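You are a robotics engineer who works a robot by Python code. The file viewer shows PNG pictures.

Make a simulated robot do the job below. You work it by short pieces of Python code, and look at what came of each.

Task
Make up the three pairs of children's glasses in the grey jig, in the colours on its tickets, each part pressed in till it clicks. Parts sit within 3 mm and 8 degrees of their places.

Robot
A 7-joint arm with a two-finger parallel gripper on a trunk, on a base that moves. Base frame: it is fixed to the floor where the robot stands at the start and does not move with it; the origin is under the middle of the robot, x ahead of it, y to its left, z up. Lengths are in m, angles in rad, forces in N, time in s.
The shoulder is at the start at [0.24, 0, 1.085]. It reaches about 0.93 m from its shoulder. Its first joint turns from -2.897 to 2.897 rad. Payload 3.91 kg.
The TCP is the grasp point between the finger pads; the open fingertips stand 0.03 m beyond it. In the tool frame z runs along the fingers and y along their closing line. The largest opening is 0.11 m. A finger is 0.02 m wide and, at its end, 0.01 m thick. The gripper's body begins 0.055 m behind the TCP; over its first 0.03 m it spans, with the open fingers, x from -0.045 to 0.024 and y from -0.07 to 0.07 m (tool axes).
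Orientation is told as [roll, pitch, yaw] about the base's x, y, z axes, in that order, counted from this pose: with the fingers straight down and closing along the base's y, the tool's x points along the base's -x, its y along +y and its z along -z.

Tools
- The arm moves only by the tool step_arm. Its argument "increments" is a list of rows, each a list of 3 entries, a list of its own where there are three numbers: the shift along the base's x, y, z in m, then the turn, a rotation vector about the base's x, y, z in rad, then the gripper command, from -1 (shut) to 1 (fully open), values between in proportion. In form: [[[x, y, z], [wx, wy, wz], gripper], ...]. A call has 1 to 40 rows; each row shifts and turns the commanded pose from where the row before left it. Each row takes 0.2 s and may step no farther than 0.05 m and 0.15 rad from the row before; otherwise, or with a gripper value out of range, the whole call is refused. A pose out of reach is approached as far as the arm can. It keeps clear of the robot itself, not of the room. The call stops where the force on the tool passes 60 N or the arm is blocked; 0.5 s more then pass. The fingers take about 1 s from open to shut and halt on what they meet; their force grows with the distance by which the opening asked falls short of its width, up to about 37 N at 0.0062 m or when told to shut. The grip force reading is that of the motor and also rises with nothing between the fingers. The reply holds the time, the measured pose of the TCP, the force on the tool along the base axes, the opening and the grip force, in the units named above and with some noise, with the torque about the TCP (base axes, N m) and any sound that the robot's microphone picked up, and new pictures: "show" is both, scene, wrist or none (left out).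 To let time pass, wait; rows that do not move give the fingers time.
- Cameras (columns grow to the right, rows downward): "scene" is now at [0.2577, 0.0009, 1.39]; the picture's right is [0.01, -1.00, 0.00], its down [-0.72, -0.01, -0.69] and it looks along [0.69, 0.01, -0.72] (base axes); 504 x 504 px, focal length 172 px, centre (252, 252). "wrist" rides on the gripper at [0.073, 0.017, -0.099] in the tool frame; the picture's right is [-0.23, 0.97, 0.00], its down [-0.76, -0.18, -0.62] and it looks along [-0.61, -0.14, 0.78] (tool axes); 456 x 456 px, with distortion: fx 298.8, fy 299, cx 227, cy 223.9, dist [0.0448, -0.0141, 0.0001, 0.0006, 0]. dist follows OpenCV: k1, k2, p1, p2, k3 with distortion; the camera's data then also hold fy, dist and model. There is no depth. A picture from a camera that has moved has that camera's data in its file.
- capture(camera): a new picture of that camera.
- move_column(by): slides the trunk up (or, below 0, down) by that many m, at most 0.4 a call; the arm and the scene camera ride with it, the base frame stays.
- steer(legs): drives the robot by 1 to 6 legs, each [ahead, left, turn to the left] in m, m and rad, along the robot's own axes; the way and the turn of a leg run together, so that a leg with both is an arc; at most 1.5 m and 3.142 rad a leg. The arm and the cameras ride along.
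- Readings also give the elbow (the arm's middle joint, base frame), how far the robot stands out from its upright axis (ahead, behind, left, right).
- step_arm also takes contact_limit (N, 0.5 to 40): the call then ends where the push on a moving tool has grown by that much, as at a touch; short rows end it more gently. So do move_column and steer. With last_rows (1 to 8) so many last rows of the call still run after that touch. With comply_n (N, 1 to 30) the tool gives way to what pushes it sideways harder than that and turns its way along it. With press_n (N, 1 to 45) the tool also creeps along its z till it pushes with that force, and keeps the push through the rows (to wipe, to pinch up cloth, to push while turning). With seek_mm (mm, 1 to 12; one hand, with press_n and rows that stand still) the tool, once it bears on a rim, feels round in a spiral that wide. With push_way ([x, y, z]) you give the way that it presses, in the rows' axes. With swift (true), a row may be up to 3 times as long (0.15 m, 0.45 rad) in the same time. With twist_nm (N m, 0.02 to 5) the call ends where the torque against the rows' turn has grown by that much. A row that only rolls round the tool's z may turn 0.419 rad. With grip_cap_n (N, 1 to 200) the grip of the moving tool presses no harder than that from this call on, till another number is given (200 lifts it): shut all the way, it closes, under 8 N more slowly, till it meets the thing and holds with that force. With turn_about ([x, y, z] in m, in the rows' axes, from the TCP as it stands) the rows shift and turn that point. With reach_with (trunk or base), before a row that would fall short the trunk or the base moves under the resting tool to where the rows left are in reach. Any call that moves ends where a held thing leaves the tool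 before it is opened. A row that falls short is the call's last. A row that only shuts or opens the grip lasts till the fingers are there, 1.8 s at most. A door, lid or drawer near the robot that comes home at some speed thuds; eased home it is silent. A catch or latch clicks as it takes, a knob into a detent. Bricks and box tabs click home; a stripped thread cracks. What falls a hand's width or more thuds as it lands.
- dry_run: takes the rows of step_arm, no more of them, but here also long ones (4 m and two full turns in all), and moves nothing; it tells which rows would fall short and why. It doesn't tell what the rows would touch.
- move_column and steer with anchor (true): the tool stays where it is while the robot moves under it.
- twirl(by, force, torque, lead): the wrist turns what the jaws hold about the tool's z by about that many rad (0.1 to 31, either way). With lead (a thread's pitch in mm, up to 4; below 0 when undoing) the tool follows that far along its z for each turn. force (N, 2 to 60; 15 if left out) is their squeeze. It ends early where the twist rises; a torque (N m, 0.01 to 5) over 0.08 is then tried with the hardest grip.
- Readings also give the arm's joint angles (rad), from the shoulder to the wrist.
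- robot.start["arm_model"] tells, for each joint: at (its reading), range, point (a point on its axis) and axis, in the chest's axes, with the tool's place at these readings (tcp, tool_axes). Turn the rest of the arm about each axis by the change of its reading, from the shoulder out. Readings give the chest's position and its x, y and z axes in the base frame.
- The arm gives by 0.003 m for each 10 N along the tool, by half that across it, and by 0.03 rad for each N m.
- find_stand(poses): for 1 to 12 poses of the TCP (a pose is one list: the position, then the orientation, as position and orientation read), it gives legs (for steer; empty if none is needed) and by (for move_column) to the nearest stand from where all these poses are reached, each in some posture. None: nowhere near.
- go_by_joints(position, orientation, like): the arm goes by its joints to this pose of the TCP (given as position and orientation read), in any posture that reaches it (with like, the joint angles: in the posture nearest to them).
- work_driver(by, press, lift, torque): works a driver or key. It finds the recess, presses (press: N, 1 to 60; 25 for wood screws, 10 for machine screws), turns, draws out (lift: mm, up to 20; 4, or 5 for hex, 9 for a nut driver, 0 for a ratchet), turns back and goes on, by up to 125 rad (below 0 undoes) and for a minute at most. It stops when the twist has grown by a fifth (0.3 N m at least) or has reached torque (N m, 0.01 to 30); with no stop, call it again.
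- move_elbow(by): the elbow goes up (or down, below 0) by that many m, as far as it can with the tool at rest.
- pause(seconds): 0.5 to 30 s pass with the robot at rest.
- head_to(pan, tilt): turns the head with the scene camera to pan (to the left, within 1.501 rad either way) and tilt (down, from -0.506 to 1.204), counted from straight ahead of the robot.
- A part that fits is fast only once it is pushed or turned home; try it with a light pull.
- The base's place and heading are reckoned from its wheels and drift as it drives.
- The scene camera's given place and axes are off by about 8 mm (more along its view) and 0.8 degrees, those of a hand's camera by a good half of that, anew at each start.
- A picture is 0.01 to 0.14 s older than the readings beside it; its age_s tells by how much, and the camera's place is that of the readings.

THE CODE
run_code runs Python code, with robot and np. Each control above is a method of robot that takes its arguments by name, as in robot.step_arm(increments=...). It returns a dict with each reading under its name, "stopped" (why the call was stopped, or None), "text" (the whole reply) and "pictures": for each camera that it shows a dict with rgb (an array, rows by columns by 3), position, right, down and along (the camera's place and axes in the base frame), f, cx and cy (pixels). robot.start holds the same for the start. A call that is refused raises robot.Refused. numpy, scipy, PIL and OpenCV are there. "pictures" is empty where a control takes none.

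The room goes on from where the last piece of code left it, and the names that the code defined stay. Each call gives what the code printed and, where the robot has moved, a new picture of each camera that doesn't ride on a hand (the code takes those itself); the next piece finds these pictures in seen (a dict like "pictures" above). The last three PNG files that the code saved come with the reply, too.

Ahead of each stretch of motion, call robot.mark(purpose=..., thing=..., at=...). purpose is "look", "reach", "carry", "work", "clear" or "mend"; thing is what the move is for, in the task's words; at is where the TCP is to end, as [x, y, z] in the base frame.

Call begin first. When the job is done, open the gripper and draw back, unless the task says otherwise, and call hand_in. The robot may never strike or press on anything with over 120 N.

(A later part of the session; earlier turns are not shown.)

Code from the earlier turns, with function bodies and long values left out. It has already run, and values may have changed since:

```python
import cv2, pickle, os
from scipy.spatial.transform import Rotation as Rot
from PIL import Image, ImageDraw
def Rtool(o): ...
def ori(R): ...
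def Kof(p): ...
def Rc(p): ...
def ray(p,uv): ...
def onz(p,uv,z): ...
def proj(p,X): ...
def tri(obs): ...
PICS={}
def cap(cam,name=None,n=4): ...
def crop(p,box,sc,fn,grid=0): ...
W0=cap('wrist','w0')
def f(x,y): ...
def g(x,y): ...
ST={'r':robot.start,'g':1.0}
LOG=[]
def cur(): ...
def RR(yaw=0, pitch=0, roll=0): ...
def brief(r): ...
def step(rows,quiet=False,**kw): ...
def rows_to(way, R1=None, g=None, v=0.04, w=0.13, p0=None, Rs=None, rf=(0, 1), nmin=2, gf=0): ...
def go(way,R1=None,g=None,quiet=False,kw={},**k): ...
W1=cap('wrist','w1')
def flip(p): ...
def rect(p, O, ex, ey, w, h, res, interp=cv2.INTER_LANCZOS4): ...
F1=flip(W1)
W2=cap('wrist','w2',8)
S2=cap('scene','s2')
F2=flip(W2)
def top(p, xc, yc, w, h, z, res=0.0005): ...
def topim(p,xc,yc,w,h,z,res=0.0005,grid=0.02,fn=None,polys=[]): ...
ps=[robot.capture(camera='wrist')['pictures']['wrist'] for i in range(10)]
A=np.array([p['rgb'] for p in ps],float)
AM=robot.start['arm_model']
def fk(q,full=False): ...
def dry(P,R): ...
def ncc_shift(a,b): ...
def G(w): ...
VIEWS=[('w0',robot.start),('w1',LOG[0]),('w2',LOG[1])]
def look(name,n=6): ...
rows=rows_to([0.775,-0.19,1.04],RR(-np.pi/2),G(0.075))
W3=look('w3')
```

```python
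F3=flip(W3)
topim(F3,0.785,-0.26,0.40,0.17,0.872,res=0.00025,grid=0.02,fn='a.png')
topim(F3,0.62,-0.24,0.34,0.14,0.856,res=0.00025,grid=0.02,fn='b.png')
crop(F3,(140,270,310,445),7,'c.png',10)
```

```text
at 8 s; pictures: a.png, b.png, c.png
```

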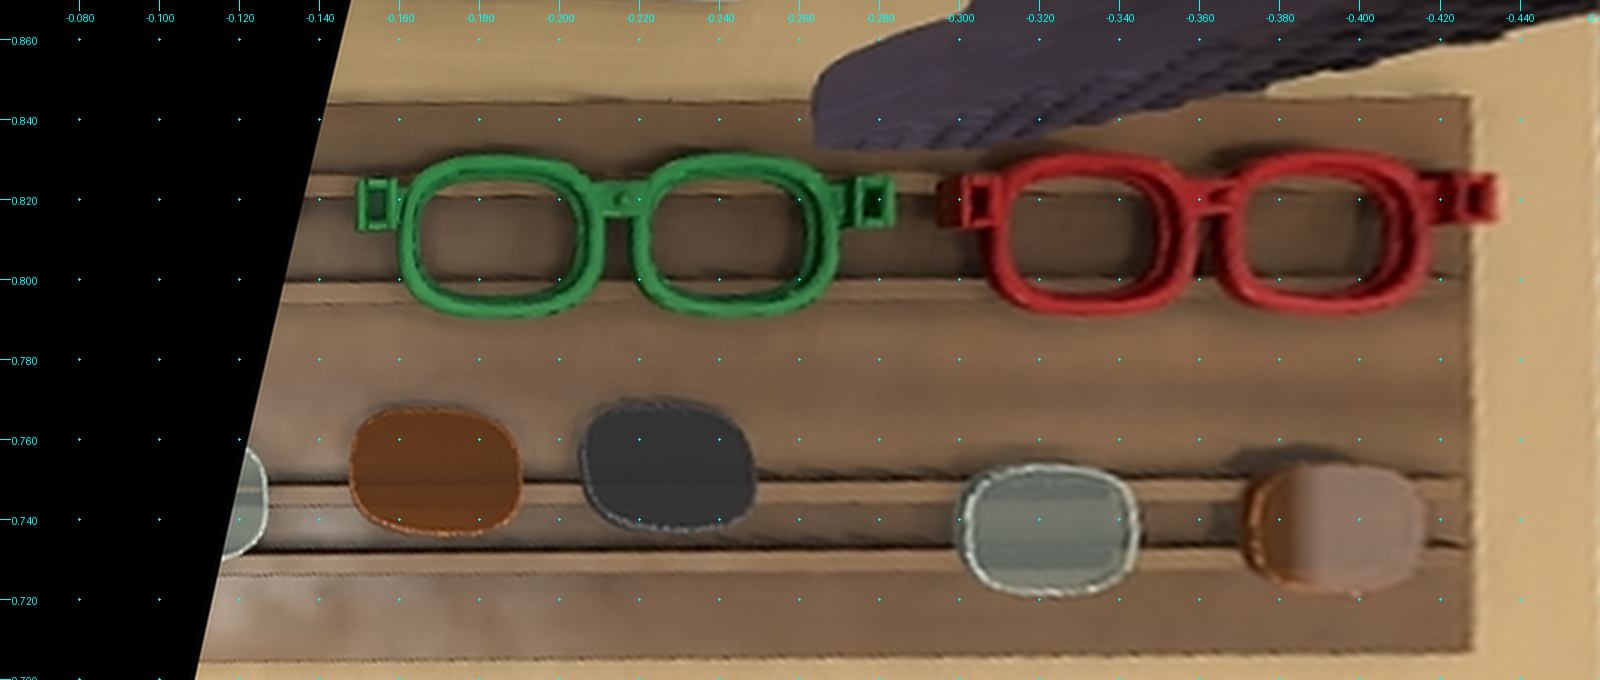

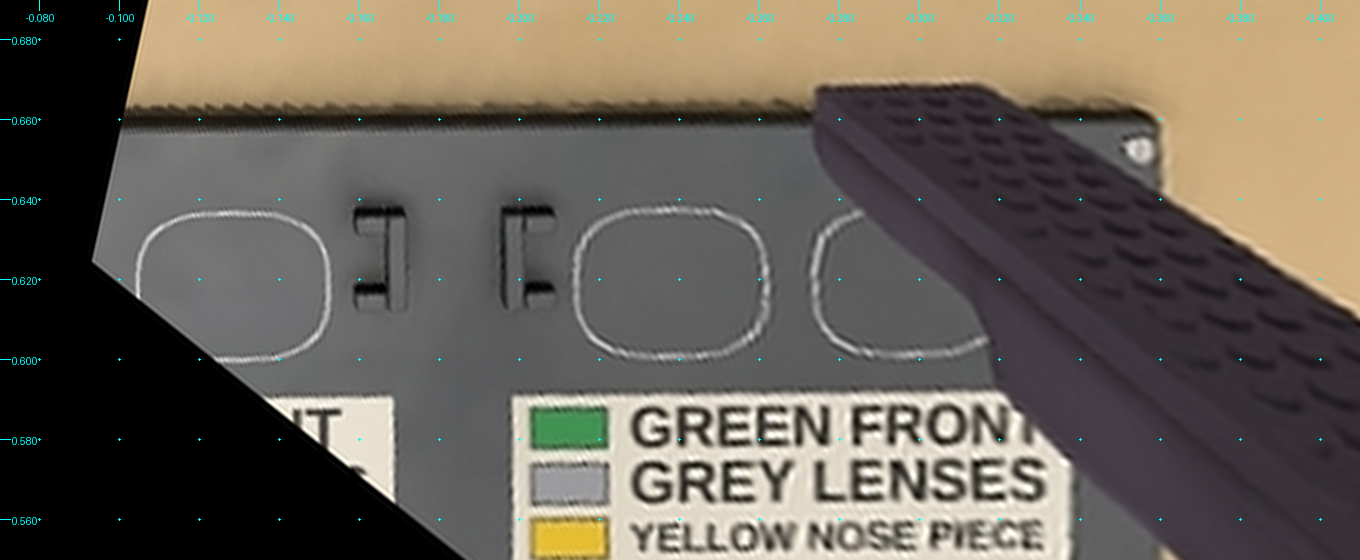

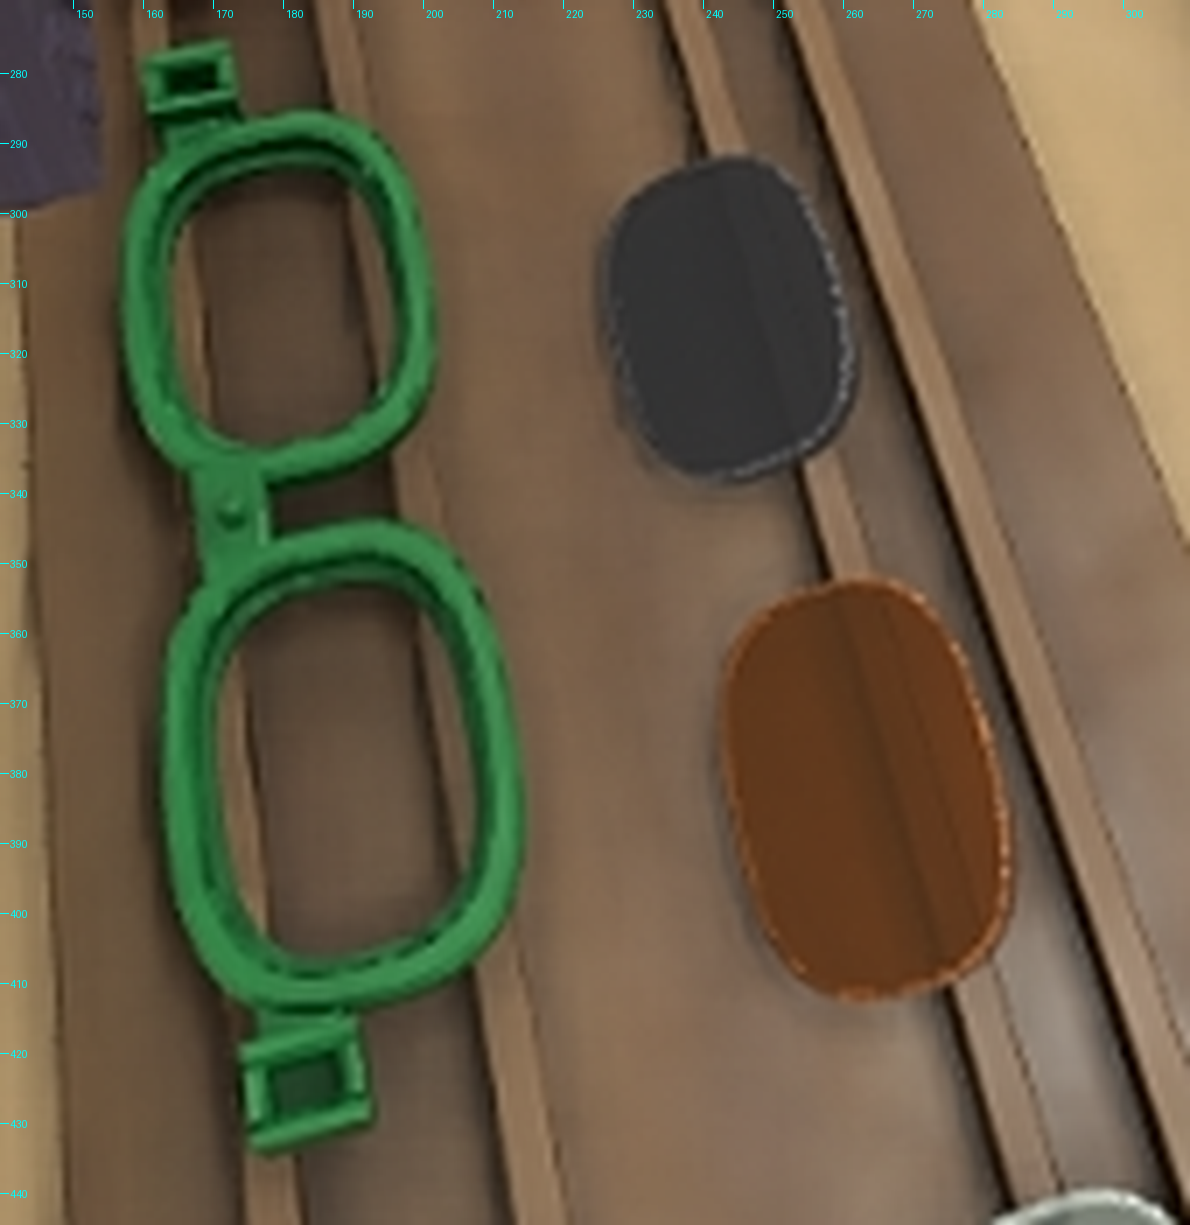

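```python
from scipy.optimize import least_squares
for n,gw in (('w0',.11),('w1',.11),('w2',.11)): PICS[n]['gw']=gw
def nomHE():
    Rs=[];ts=[]
    for n,r in VIEWS:
        p=PICS[n];R=Rtool(r['orientation']);Rs.append(R.T@Rc(p));ts.append(R.T@(p['position']-np.array(r['position'])))
    return Rot.from_matrix(Rs).mean().as_matrix(),np.mean(ts,0),np.std(ts,0)
Rhe,the,sd=nomHE();print(Rhe.T.round(4),the.round(4),sd.round(4))
def toolof(p):
    R=Rot.from_matrix(Rc(p)).as_matrix()@Rhe.T;return np.array(p['position'])-R@the,R
DEL=np.zeros(6)   # mount correction: shift in tool axes, turn in tool axes
def cor(p,d=None):
    d=DEL if d is None else d
    P,R=toolof(p);q=dict(p);q['position']=P+R@(the+d[:3]);M=R@Rot.from_rotvec(d[3:]).as_matrix()@Rhe
    q['right'],q['down'],q['along']=M.T;q['P']=P;q['R']=R;return q
def toolpts(q,X): return q['P']+np.array(X)@q['R'].T
def fingeroverlay(name,fn,box=(40,190,400,330),sc=4.5):
    q=flip(cor(PICS[name]));h=q['gw']/2
    x0,y0,x1,y1=box
    im=Image.fromarray((255*(q['rgb'][y0:y1,x0:x1]/255.)**0.6).astype(np.uint8)).resize((int((x1-x0)*sc),int((y1-y0)*sc)),Image.LANCZOS);d=ImageDraw.Draw(im)
    for s in(1,-1):
        for X in ([[.01,s*h,-.02],[.01,s*h,.03],[-.01,s*h,.03],[-.01,s*h,-.02]],[[.01,s*h,.03],[.01,s*(h+.01),.03],[.01,s*(h+.01),0.01]]):
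            uv=(proj(q,toolpts(q,X))-[x0,y0]+.5)*sc;d.line([tuple(a) for a in uv],fill=(0,255,0))
    im.save(fn)
fingeroverlay('w2','a.png');fingeroverlay('w3','b.png')
# sheet plane from w1,w2,w3
print(tri([(F2,(368,424)),(F1,(302,187))]))
crop(F1,(110,130,360,225),6.5,'c.png',10)
```

```text
[[-2.258e-01  9.742e-01 -6.000e-04]
 [-7.627e-01 -1.772e-01 -6.221e-01]
 [-6.061e-01 -1.400e-01  7.830e-01]] [ 0.0733  0.0169 -0.0992] [0.0008 0.0003 0.0007]
(array([ 0.90892045, -0.16342929,  0.90189858]), [array([-0.2,  1.1]), array([ 0.2, -0.5])])
at 8 s; pictures: a.png, b.png, c.png
```

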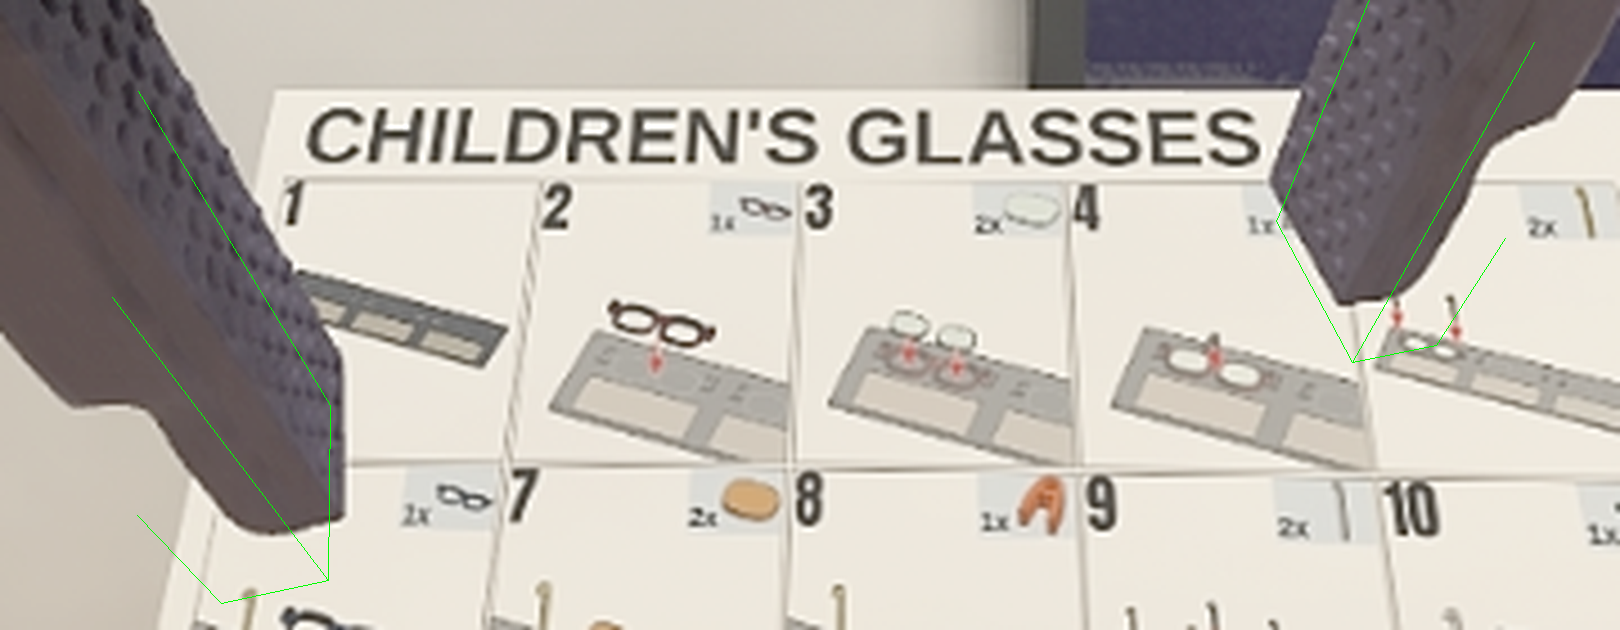

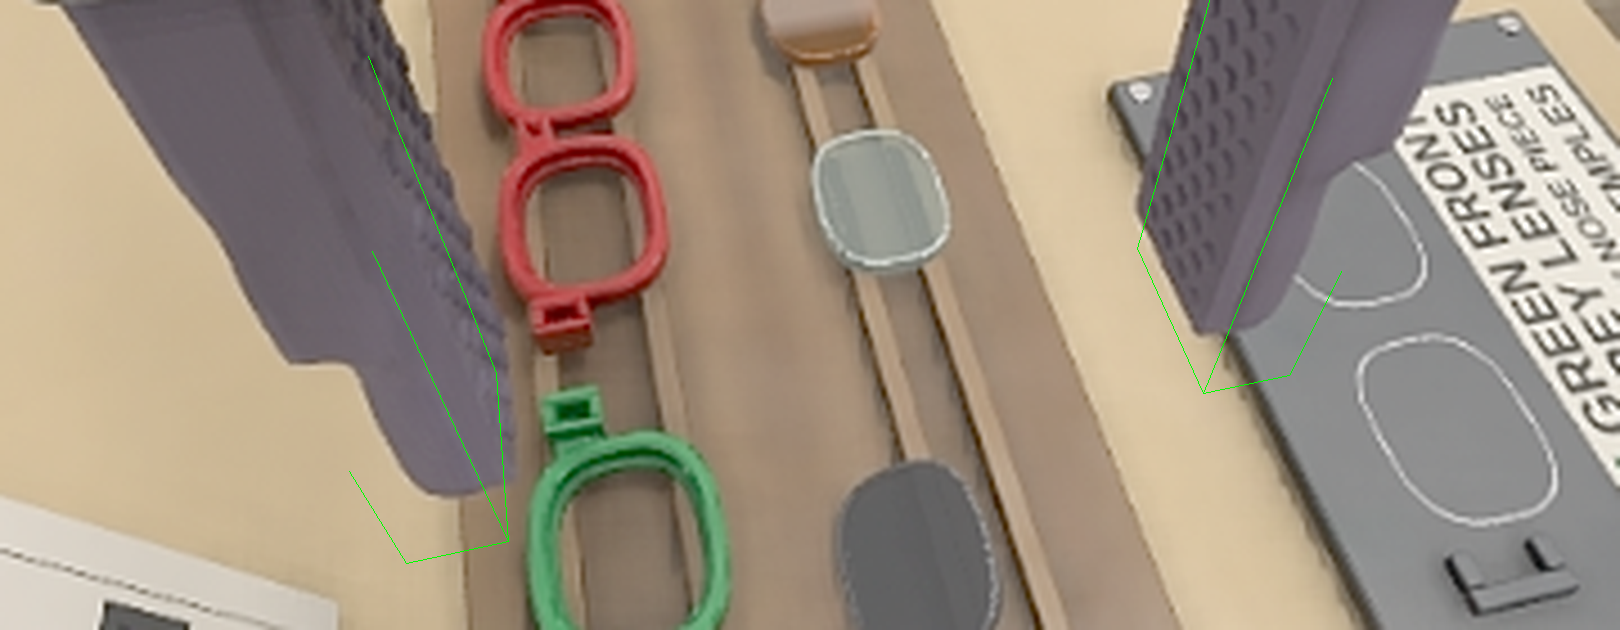

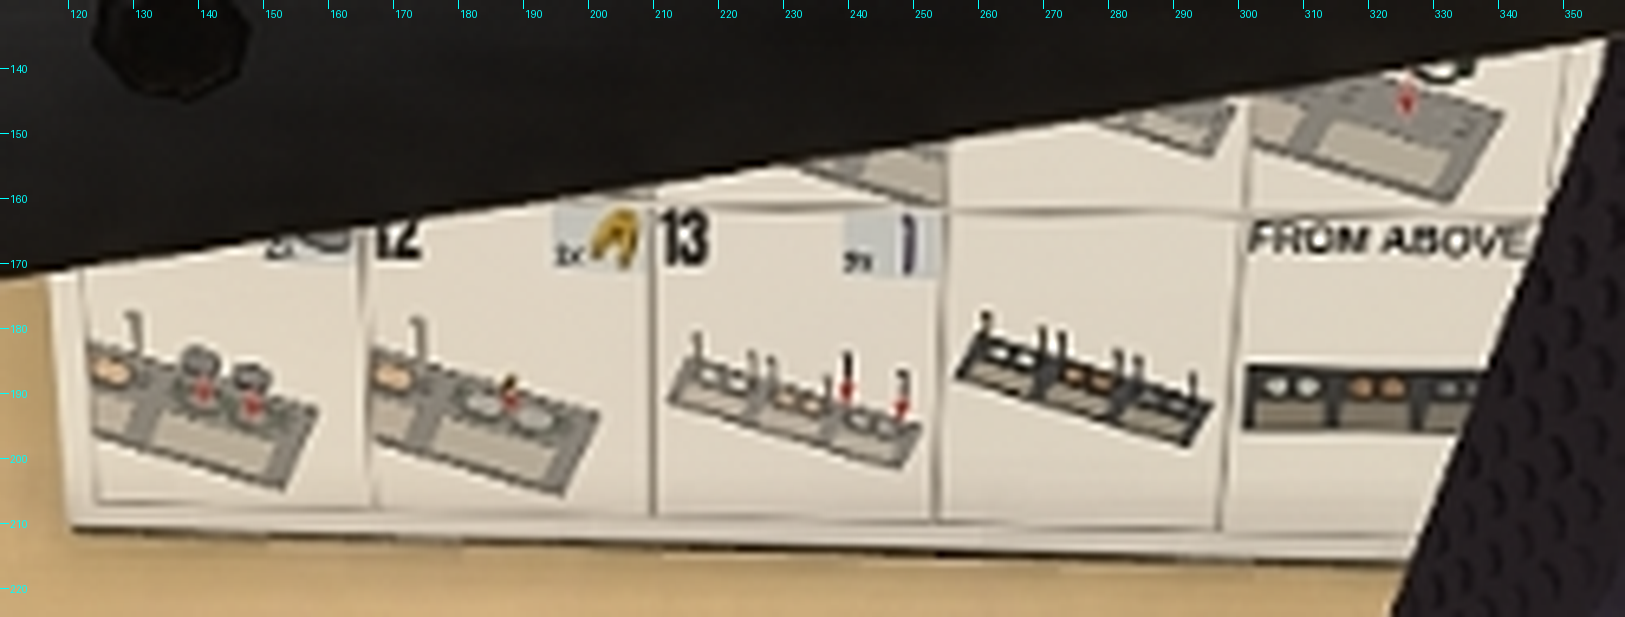

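```python
pts=[tri([(F2,a),(F1,b)])[0] for a,b in [((366,418.5),(301,185.7)),((356,376),(301.5,162.5)),((212,371),(210,161.5)),((177,442),(196,205.5)),((73,420),(127,186.5)),((122,430),(158.5,192.5)),((213,427),(212,190.5))]]
pts=np.array(pts);print(pts.round(4))
def fitplane(pts):
    c=pts.mean(0);n=np.linalg.svd(pts-c)[2][2];n=n*np.sign(n[2]);return c,n
SH=fitplane(pts);print(SH)
def occl(q):
    # mask of the gripper in a wrist picture
    m=np.zeros((456,456),np.uint8);h=q['gw']/2
    for s in (1,-1):
        B=[[x,s*y,z] for x in(-.014,.014) for y,z in((h-.003,.033),(h+.012,.033),(h+.024,0.0),(h+.03,-.06),(h-.003,-.06))]
        cv2.fillConvexPoly(m,cv2.convexHull(proj(q,toolpts(q,B)).clip(-2000,2000).astype(np.int32)),1)
    cv2.fillPoly(m,[np.array([[0,328],[456,262],[456,456],[0,456]],np.int32)],1)
    return m
def gray(a): return cv2.cvtColor(a,cv2.COLOR_RGB2GRAY).astype(np.float32)
def patchobs(X,ex,ey,qs,masks,size=0.02,srch=0.009,res=0.0004,thr=0.8):
    ex=np.array(ex,float);ey=np.array(ey,float);nrm=np.cross(ex,ey)
    ok=[]
    for n,q in qs.items():
        C=np.array([X+a*ex*size*.55+b*ey*size*.55 for a in(-1,0,1) for b in(-1,0,1)])
        if ((C-q['position'])@q['along']).min()<0.3*np.linalg.norm(X-q['position']): continue
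        uv=proj(q,C)
        if uv.min()<2 or uv.max()>453: continue
        if masks[n][uv[:,1].astype(int),uv[:,0].astype(int)].any(): continue
        ok.append((cv2.contourArea(cv2.convexHull(uv.astype(np.float32))),n))
    if len(ok)<2: return None
    ok.sort(reverse=True);ref=ok[0][1]
    def pat(q,s):
        N=int(round(s/res))|1;return gray(rect(q,X-(N-1)/2*res*(ex+ey),ex,ey,(N+.5)*res,(N+.5)*res,res,cv2.INTER_CUBIC))
    a0=pat(qs[ref],size)
    gx=cv2.Sobel(a0,cv2.CV_32F,1,0);gy=cv2.Sobel(a0,cv2.CV_32F,0,1)
    ev=np.linalg.eigvalsh([[np.mean(gx*gx),np.mean(gx*gy)],[np.mean(gx*gy),np.mean(gy*gy)]])
    if ev[0]<120 or ev[0]<0.15*ev[1]: return None
    obs={ref:proj(qs[ref],X)[0]}
    for ar,n in ok[1:]:
        px=size*1.1/np.sqrt(ar)/res;px0=size*1.1/np.sqrt(ok[0][0])/res
        sg=0.5*np.sqrt(max(px*px-px0*px0,0.01))
        a=cv2.GaussianBlur(a0,(0,0),sg);b=pat(qs[n],size+2*srch)
        m=cv2.matchTemplate(b,a,cv2.TM_CCOEFF_NORMED);j,i=np.unravel_index(m.argmax(),m.shape)
        if m.max()<thr or not(0<i<m.shape[1]-1 and 0<j<m.shape[0]-1): continue
        di=0.5*(m[j,i-1]-m[j,i+1])/(m[j,i-1]-2*m[j,i]+m[j,i+1]);dj=0.5*(m[j-1,i]-m[j+1,i])/(m[j-1,i]-2*m[j,i]+m[j+1,i])
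        Y=X+(i+di-(m.shape[1]-1)/2)*res*ex+(j+dj-(m.shape[0]-1)/2)*res*ey
        obs[n]=proj(qs[n],Y)[0]
    return obs if len(obs)>1 else None
ZJ=0.856
def gather(names,srch,sheetnames=('w1','w2','w3'),thr=0.8):
    qs={n:cor(PICS[n]) for n in names};masks={n:occl(q) for n,q in qs.items()};T=[]
    for x in np.arange(0.545,0.645,0.014):
        for y in np.arange(-0.33,0.16,0.014):
            o=patchobs(np.array([x,y,ZJ]),[0,-1,0],[-1,0,0],qs,masks,srch=srch,thr=thr) if x<0.602 else None
            if o: T.append(('j',np.array([x,y,ZJ]),o))
    c,n=SH;ex=np.cross([0,0,1],n);ex/=np.linalg.norm(ex);ey=np.cross(ex,n)
    qs2={k:v for k,v in qs.items() if k in sheetnames}
    for u in np.arange(-0.25,0.25,0.018):
        for v in np.arange(-0.2,0.2,0.018):
            X=c+u*ex+v*ey
            if X[2]<0.87 or X[1]<-0.22 or X[1]>0.15: continue
            o=patchobs(X,ex,ey,qs2,masks,size=0.026,srch=srch,res=0.0005,thr=thr)
            if o: T.append(('s',X,o))
    return T
def fastproj(q,X):
    c=(X-q['position'])@Rc(q);x=c[:,0]/c[:,2];y=c[:,1]/c[:,2];r2=x*x+y*y;k1,k2,p1,p2,k3=q['dist'];s=1+k1*r2+k2*r2*r2
    return np.c_[(x*s+2*p1*x*y+p2*(r2+2*x*x))*q['f']+q['cx'],(y*s+p1*(r2+2*y*y)+2*p2*x*y)*q['fy']+q['cy']]
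def ba(T,names,extra=None):
    global DEL,ZJ,SH
    pairs={}
    for kind,X,o in T:
        ks=list(o)
        for n in ks[1:]: pairs.setdefault((kind,ks[0],n),[]).append(np.r_[o[ks[0]],o[n]])
    pairs={k:np.array(v) for k,v in pairs.items()}
    c0,n0=SH
    def unpack(x):
        n=n0+np.array([0,x[8],0])+x[9]*np.cross(n0,[0,1,0]);n/=np.linalg.norm(n)
        return x[:6],x[6],(c0+x[7]*n0,n)
    def res(x,det=False):
        d,zj,sh=unpack(x);qs={n:cor(PICS[n],d) for n in names};out=[]
        for (kind,a,b),v in pairs.items():
            c,n=(np.array([0,0,zj]),np.array([0,0,1.])) if kind=='j' else sh
            dd=ray(qs[a],v[:,:2]);o=qs[a]['position'];X=o+dd*((c-o)@n/(dd@n))[:,None]
            e=fastproj(qs[b],X)-v[:,2:]
            if det: print(kind,a,b,len(v),np.median(e,0).round(2),(1.48*np.median(abs(e-np.median(e,0)),0)).round(2))
            out.append(e.ravel()/0.3/max(1,np.sqrt(len(v)/20)))
        out.append(d[:3]/0.005);out.append(d[3:]/0.009)
        if extra: out.append(extra(d,zj))
        return np.concatenate(out)
    s=least_squares(res,np.r_[DEL,ZJ,0,0,0],loss='soft_l1',x_scale=0.001)
    DEL,ZJ,SH=unpack(s.x);res(s.x,True)
    sd=np.sqrt(np.diag(np.linalg.inv(s.jac.T@s.jac)))
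    print('DEL mm',(DEL[:3]*1000).round(2),'deg',np.degrees(DEL[3:]).round(3),'ZJ',round(ZJ,4),'sd',(sd[:7]*1000).round(2),SH)
names=['w0','w1','w2','w3']
T=gather(names,0.009);ba(T,names)
T=gather(names,0.003);ba(T,names)
fingeroverlay('w2','a.png');fingeroverlay('w3','b.png')
```

```text
[[ 9.1010e-01 -1.6160e-01  9.0550e-01]
 [ 9.3550e-01 -1.6120e-01  9.3630e-01]
 [ 1.0485e+00  7.3000e-03  8.7010e-01]
 [ 1.0723e+00  5.8700e-02  7.2920e-01]
 [ 9.5440e-01  1.6710e-01  8.6990e-01]
 [ 9.5060e-01  1.0740e-01  8.5880e-01]
 [ 9.4690e-01 -1.0000e-04  8.6580e-01]]
(array([0.97402527, 0.00250668, 0.86220564]), array([0.68642179, 0.07704641, 0.72311062]))
j w1 w0 30 [ 0.01 -0.02] [0.07 0.05]
j w1 w3 11 [0.01 0.02] [0.03 0.03]
j w3 w1 2 [-0.11 -0.  ] [0.04 0.01]
Traceback (most recent call last):
  File "code14", line 91, in <module>
    T=gather(names,0.009);ba(T,names)
                          ~~^^^^^^^^^
  File "code14", line 88, in ba
    sd=np.sqrt(np.diag(np.linalg.inv(s.jac.T@s.jac)))
                       ~~~~~~~~~~~~~^^^^^^^^^^^^^^^
numpy.linalg.LinAlgError: Singular matrix
at 8 s; pictures: none, as the robot has not moved
```

```python
print(DEL,ZJ)
c1,c2,c3=[flip(cor(PICS[n])) for n in('w1','w2','w3')]
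L=[tri([(c2,a),(c3,b)]) for a,b in [((366.5,418.5),(44.5,427.5)),((439,422),(63,323.5)),((443,442.5),(82,328)),((356,376),(-0.0+0,434))][:3]]
print(L)
pts=np.array([l[0] for l in L]+[onz(c1,(120.5,210.5),0.853)[0],onz(c3,(114.5,323.5),0.853)[0]]);print(pts)
SH=fitplane(pts);print(SH)
T=gather(names,0.012);ba(T,names)
T=gather(names,0.003);ba(T,names)
fingeroverlay('w2','a.png');fingeroverlay('w3','b.png')
```

```text
[ 7.07104563e-03  1.57148033e-03 -2.18559592e-05 -9.50857252e-05
 -3.47742225e-03  4.26532974e-03] 0.8561056683296977
[(array([ 0.90560992, -0.16308059,  0.90318971]), [array([0.7, 0.2]), array([-0.6,  1.1])]), (array([ 0.90152707, -0.2337289 ,  0.90404631]), [array([-0.1, -0. ]), array([ 0. , -0.1])]), (array([ 0.89265182, -0.23308982,  0.8892358 ]), [array([0.5, 0.1]), array([-0.2,  0.5])])]
[[ 0.90560992 -0.16308059  0.90318971]
 [ 0.90152707 -0.2337289   0.90404631]
 [ 0.89265182 -0.23308982  0.8892358 ]
 [ 0.89784858  0.16992945  0.853     ]
 [ 0.87653536 -0.2484212   0.853     ]]
(array([ 0.89483455, -0.14167821,  0.88049436]), array([-0.89942359,  0.04744159,  0.4344957 ]))
j w1 w3 13 [-0.    0.08] [0.06 0.04]
j w1 w0 30 [-0.09 -0.08] [0.07 0.09]
j w3 w1 8 [-0.11 -0.  ] [0.04 0.13]
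s w2 w1 35 [0.3  0.01] [0.2  0.14]
s w3 w2 1 [-0.04 -0.12] [0. 0.]
s w3 w1 1 [-0.08  0.07] [0. 0.]
DEL mm [ 5.9   2.   -3.49] deg [0.057 0.018 0.218] ZJ 0.8588 sd [0.39 0.52 0.6  1.29 1.18 0.32 0.48] (array([ 0.89375413, -0.14162123,  0.8810163 ]), array([-0.83597858,  0.01856423,  0.54844798]))
j w1 w3 13 [-0.01  0.08] [0.05 0.04]
j w1 w0 31 [-0.09 -0.09] [0.05 0.09]
j w3 w1 6 [-0.12  0.01] [0.04 0.04]
s w2 w1 36 [0.27 0.04] [0.23 0.15]
s w3 w2 1 [-0.05 -0.05] [0. 0.]
s w3 w1 1 [-0.04  0.02] [0. 0.]
DEL mm [ 5.91  1.93 -3.55] deg [0.043 0.022 0.216] ZJ 0.8587 sd [0.41 0.66 0.62 1.64 1.2  0.37 0.48] (array([ 0.89498311, -0.14164852,  0.88021002]), array([-0.850494  ,  0.02997482,  0.52512996]))
at 8 s; pictures: a.png, b.png
```

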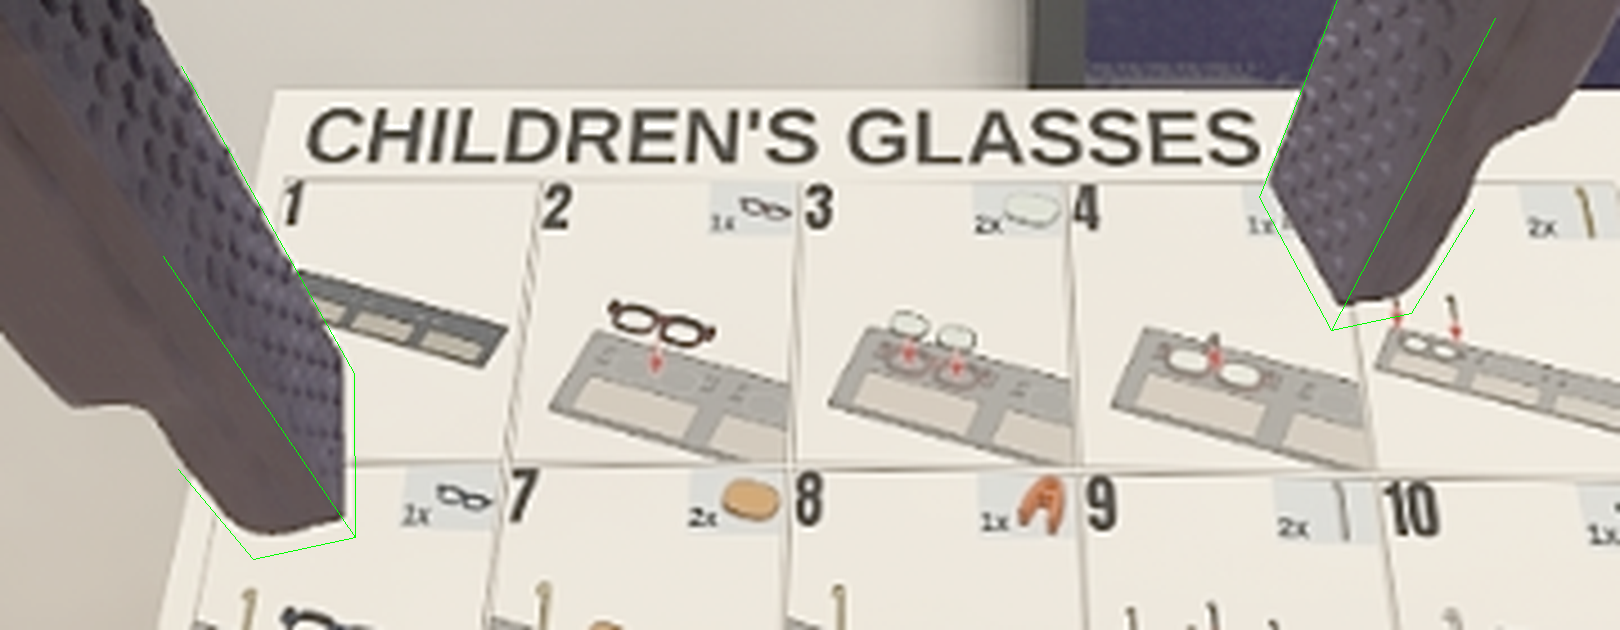

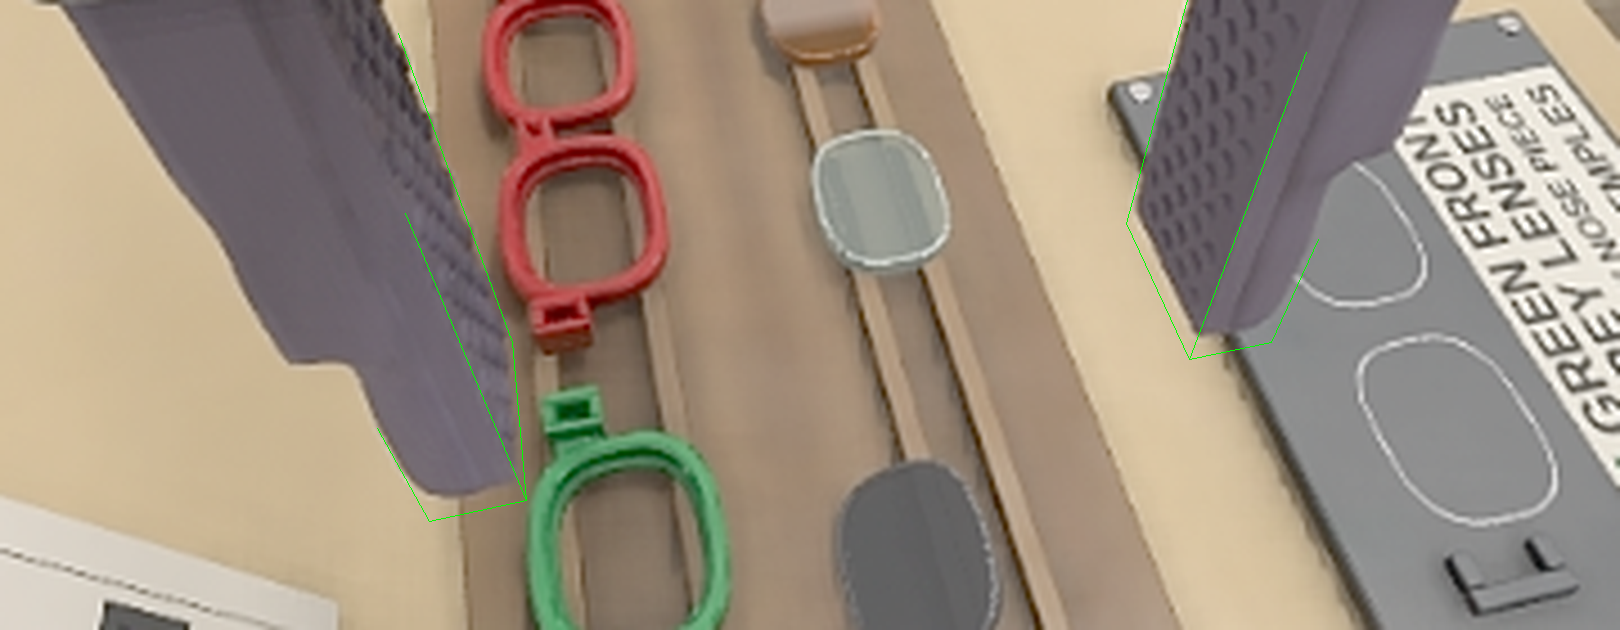

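```python
def V(n): return flip(cor(PICS[n]))
def exact():
    p=robot.capture(camera='wrist')['pictures']['wrist'];return toolof(p)
def cur(): return exact()
YA=-np.pi/2
r=go([0.812,-0.330,0.94],RR(YA),G(0.062))
look('w4');print(exact()[0],ori(exact()[1]))
crop(V('w4'),(60,130,400,456),4,'a.png',20)
topim(V('w4'),0.785,-0.34,0.22,0.15,0.872,res=0.0002,grid=0.01,fn='b.png')
topim(V('w3'),0.785,-0.34,0.22,0.15,0.872,res=0.0002,grid=0.01,fn='c.png')
```

```text
{'t': 9.9, 'position': [0.8126, -0.33, 0.9389], 'orientation': [0.001, 0.006, -1.569], 'wrist_force': [0.0, 0.2, -0.4], 'moment': [-0.03, -0.03, 0.02], 'grip_width': 0.0621, 'finger_force': 0.2, 'stopped': None}
   >> joints allow a turn about the tool's z of: [4.538, -1.396]
[ 0.81259158 -0.3293357   0.93838046] [ 7.01429480e-04  5.25551182e-03 -1.56907155e+00]
at 10 s; pictures: scene, a.png, b.png, c.png
```

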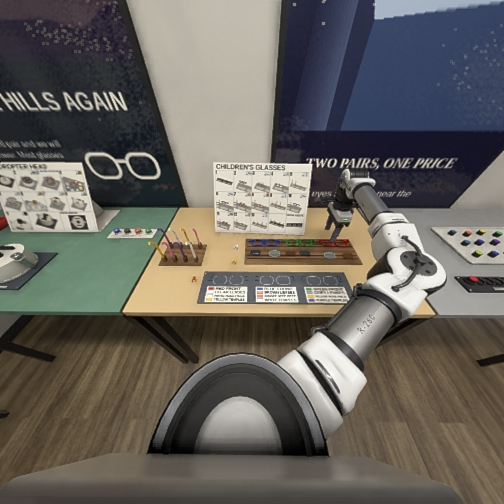

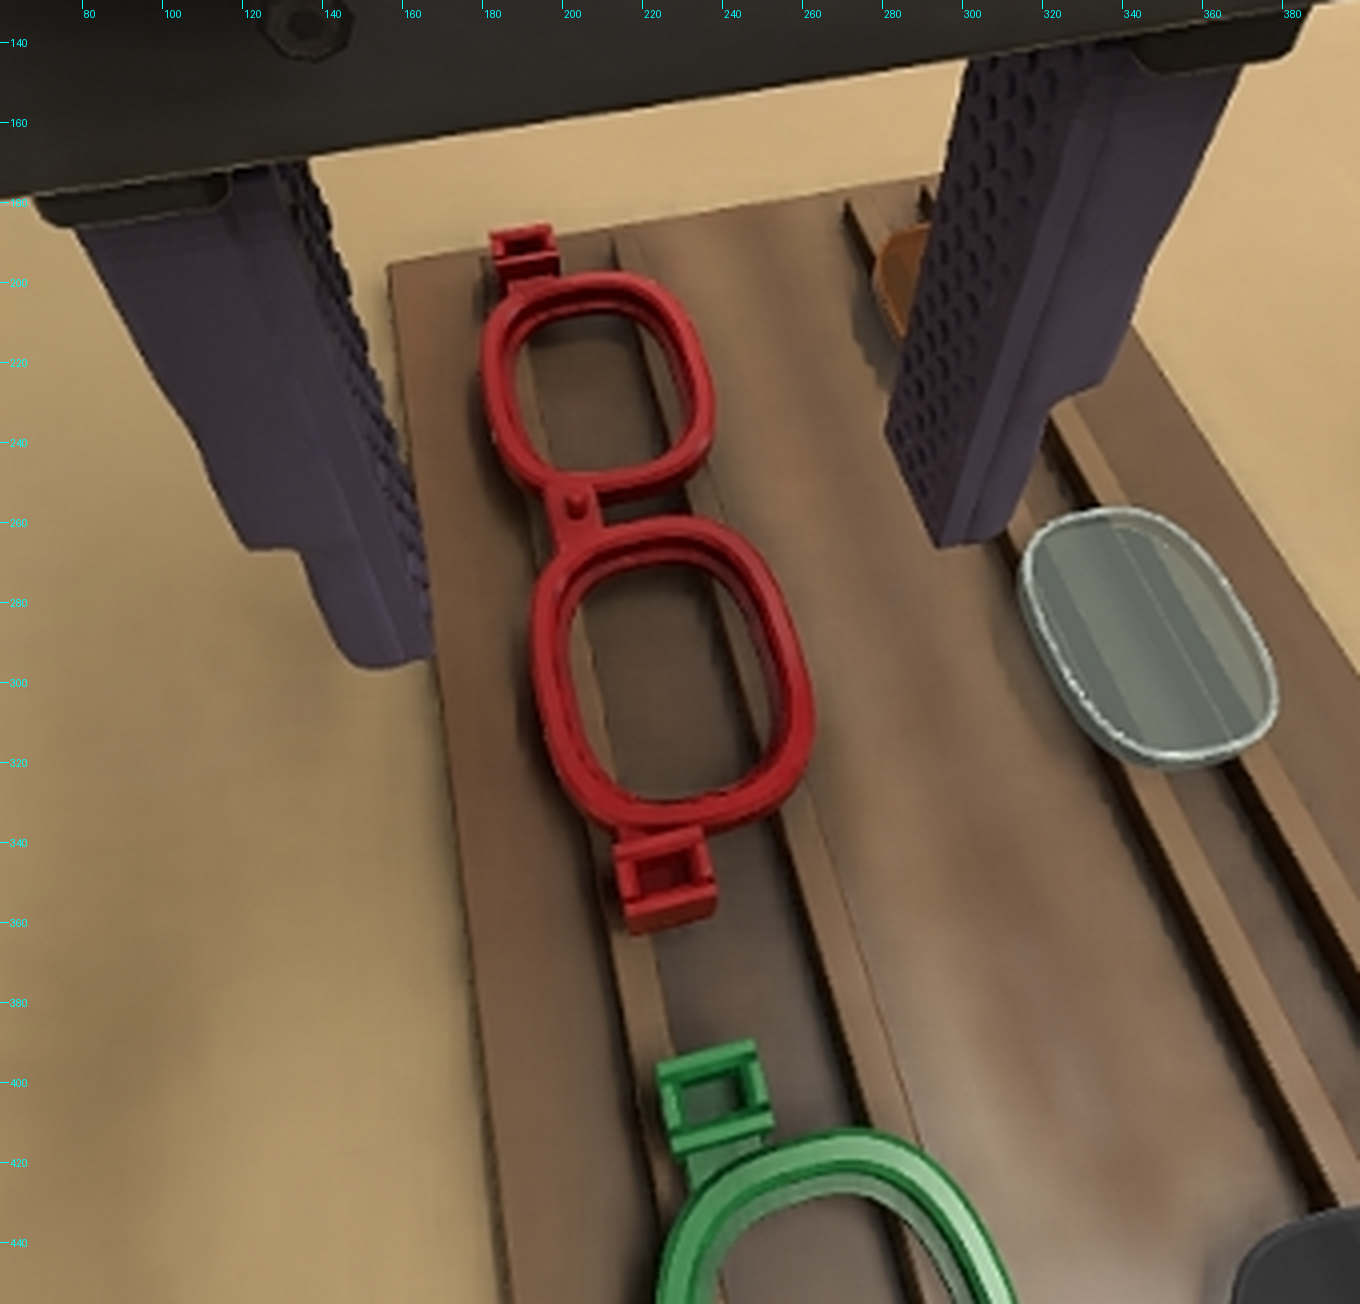

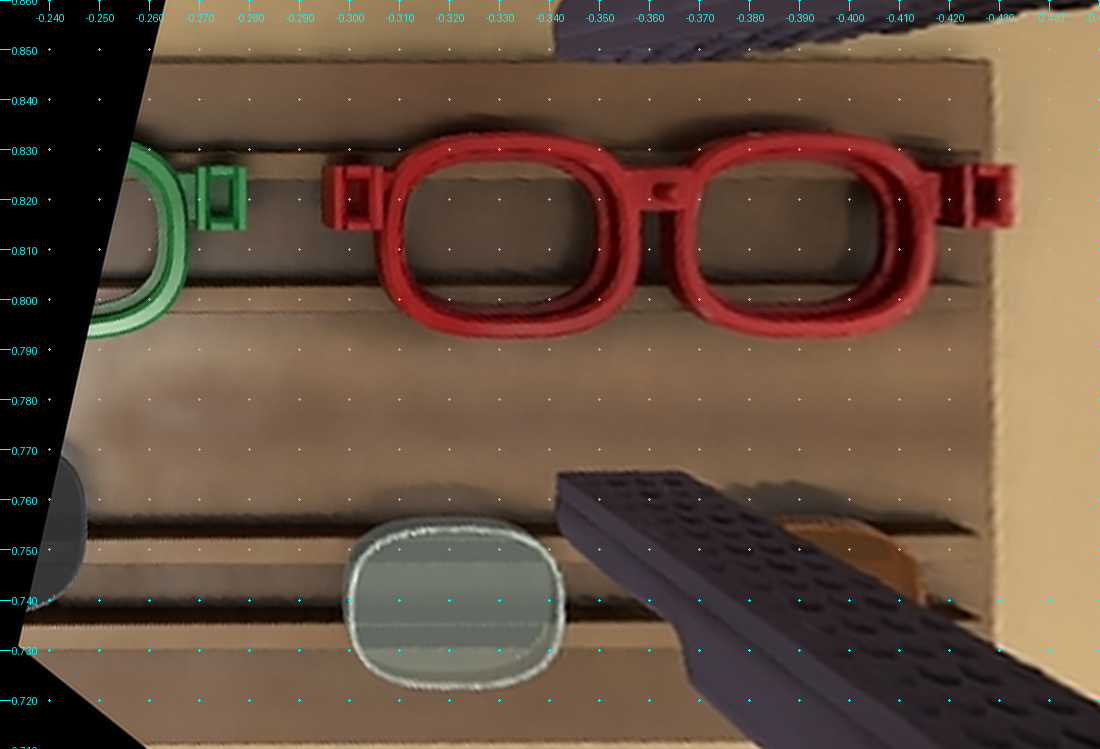

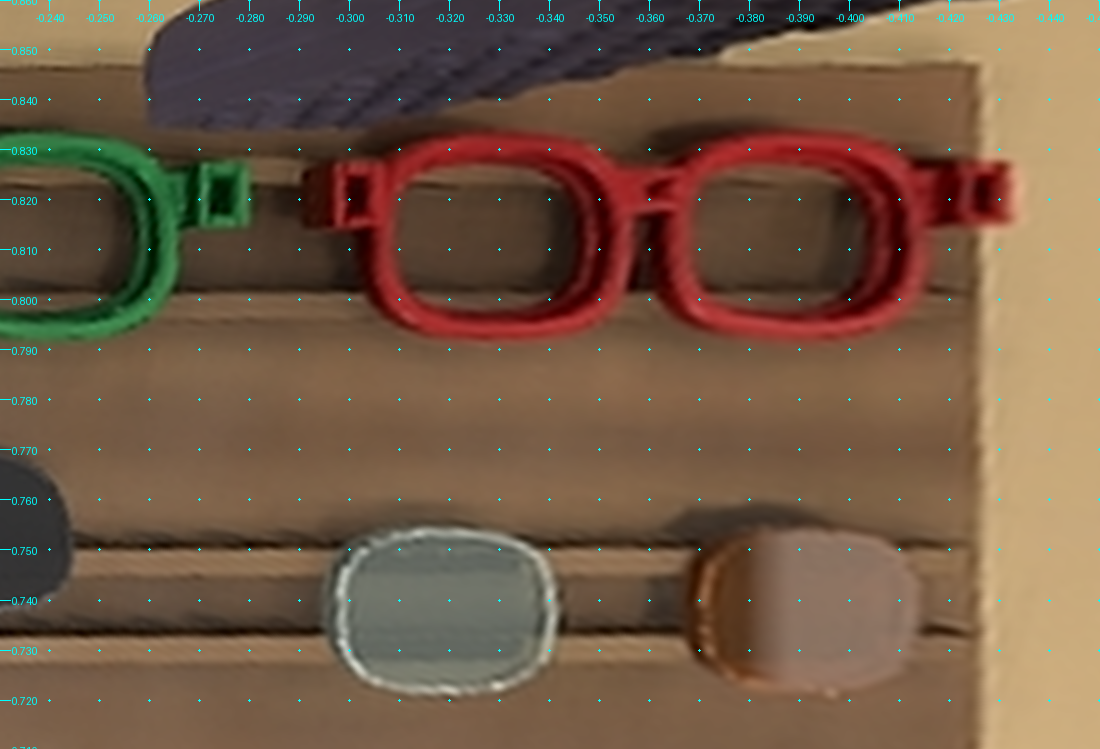

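```python
def sup(a,b,n,N=64):
    t=np.linspace(0,2*np.pi,N,endpoint=False);c=np.cos(t);s=np.sin(t)
    return np.c_[b*np.sign(s)*abs(s)**(2/n),a*np.sign(c)*abs(c)**(2/n)]   # (x,y): a along y, b along x
def lin(rgb): return (rgb/255.)**2.2
def sample(img,uv): 
    return cv2.remap(img,uv[...,0].astype(np.float32),uv[...,1].astype(np.float32),cv2.INTER_CUBIC,borderMode=cv2.BORDER_REPLICATE)
def chroma(q,col):
    a=q['rgb'].astype(np.float32);r,g,b=a[...,0],a[...,1],a[...,2]
    if col=='red': return r-1.45*g
    if col=='green': return g-0.9*r
    if col=='blue': return b-0.75*r
crop(V('w4'),(175,180,275,290),12,'a.png',5)
crop(V('w4'),(190,320,290,456),10,'b.png',5)
Image.fromarray(np.clip(chroma(V('w4'),'red')*2+60,0,255).astype(np.uint8)[170:380,150:300]).resize((900,1260),Image.BICUBIC).save('c.png')
```

```text
at 10 s; pictures: a.png, b.png, c.png
```

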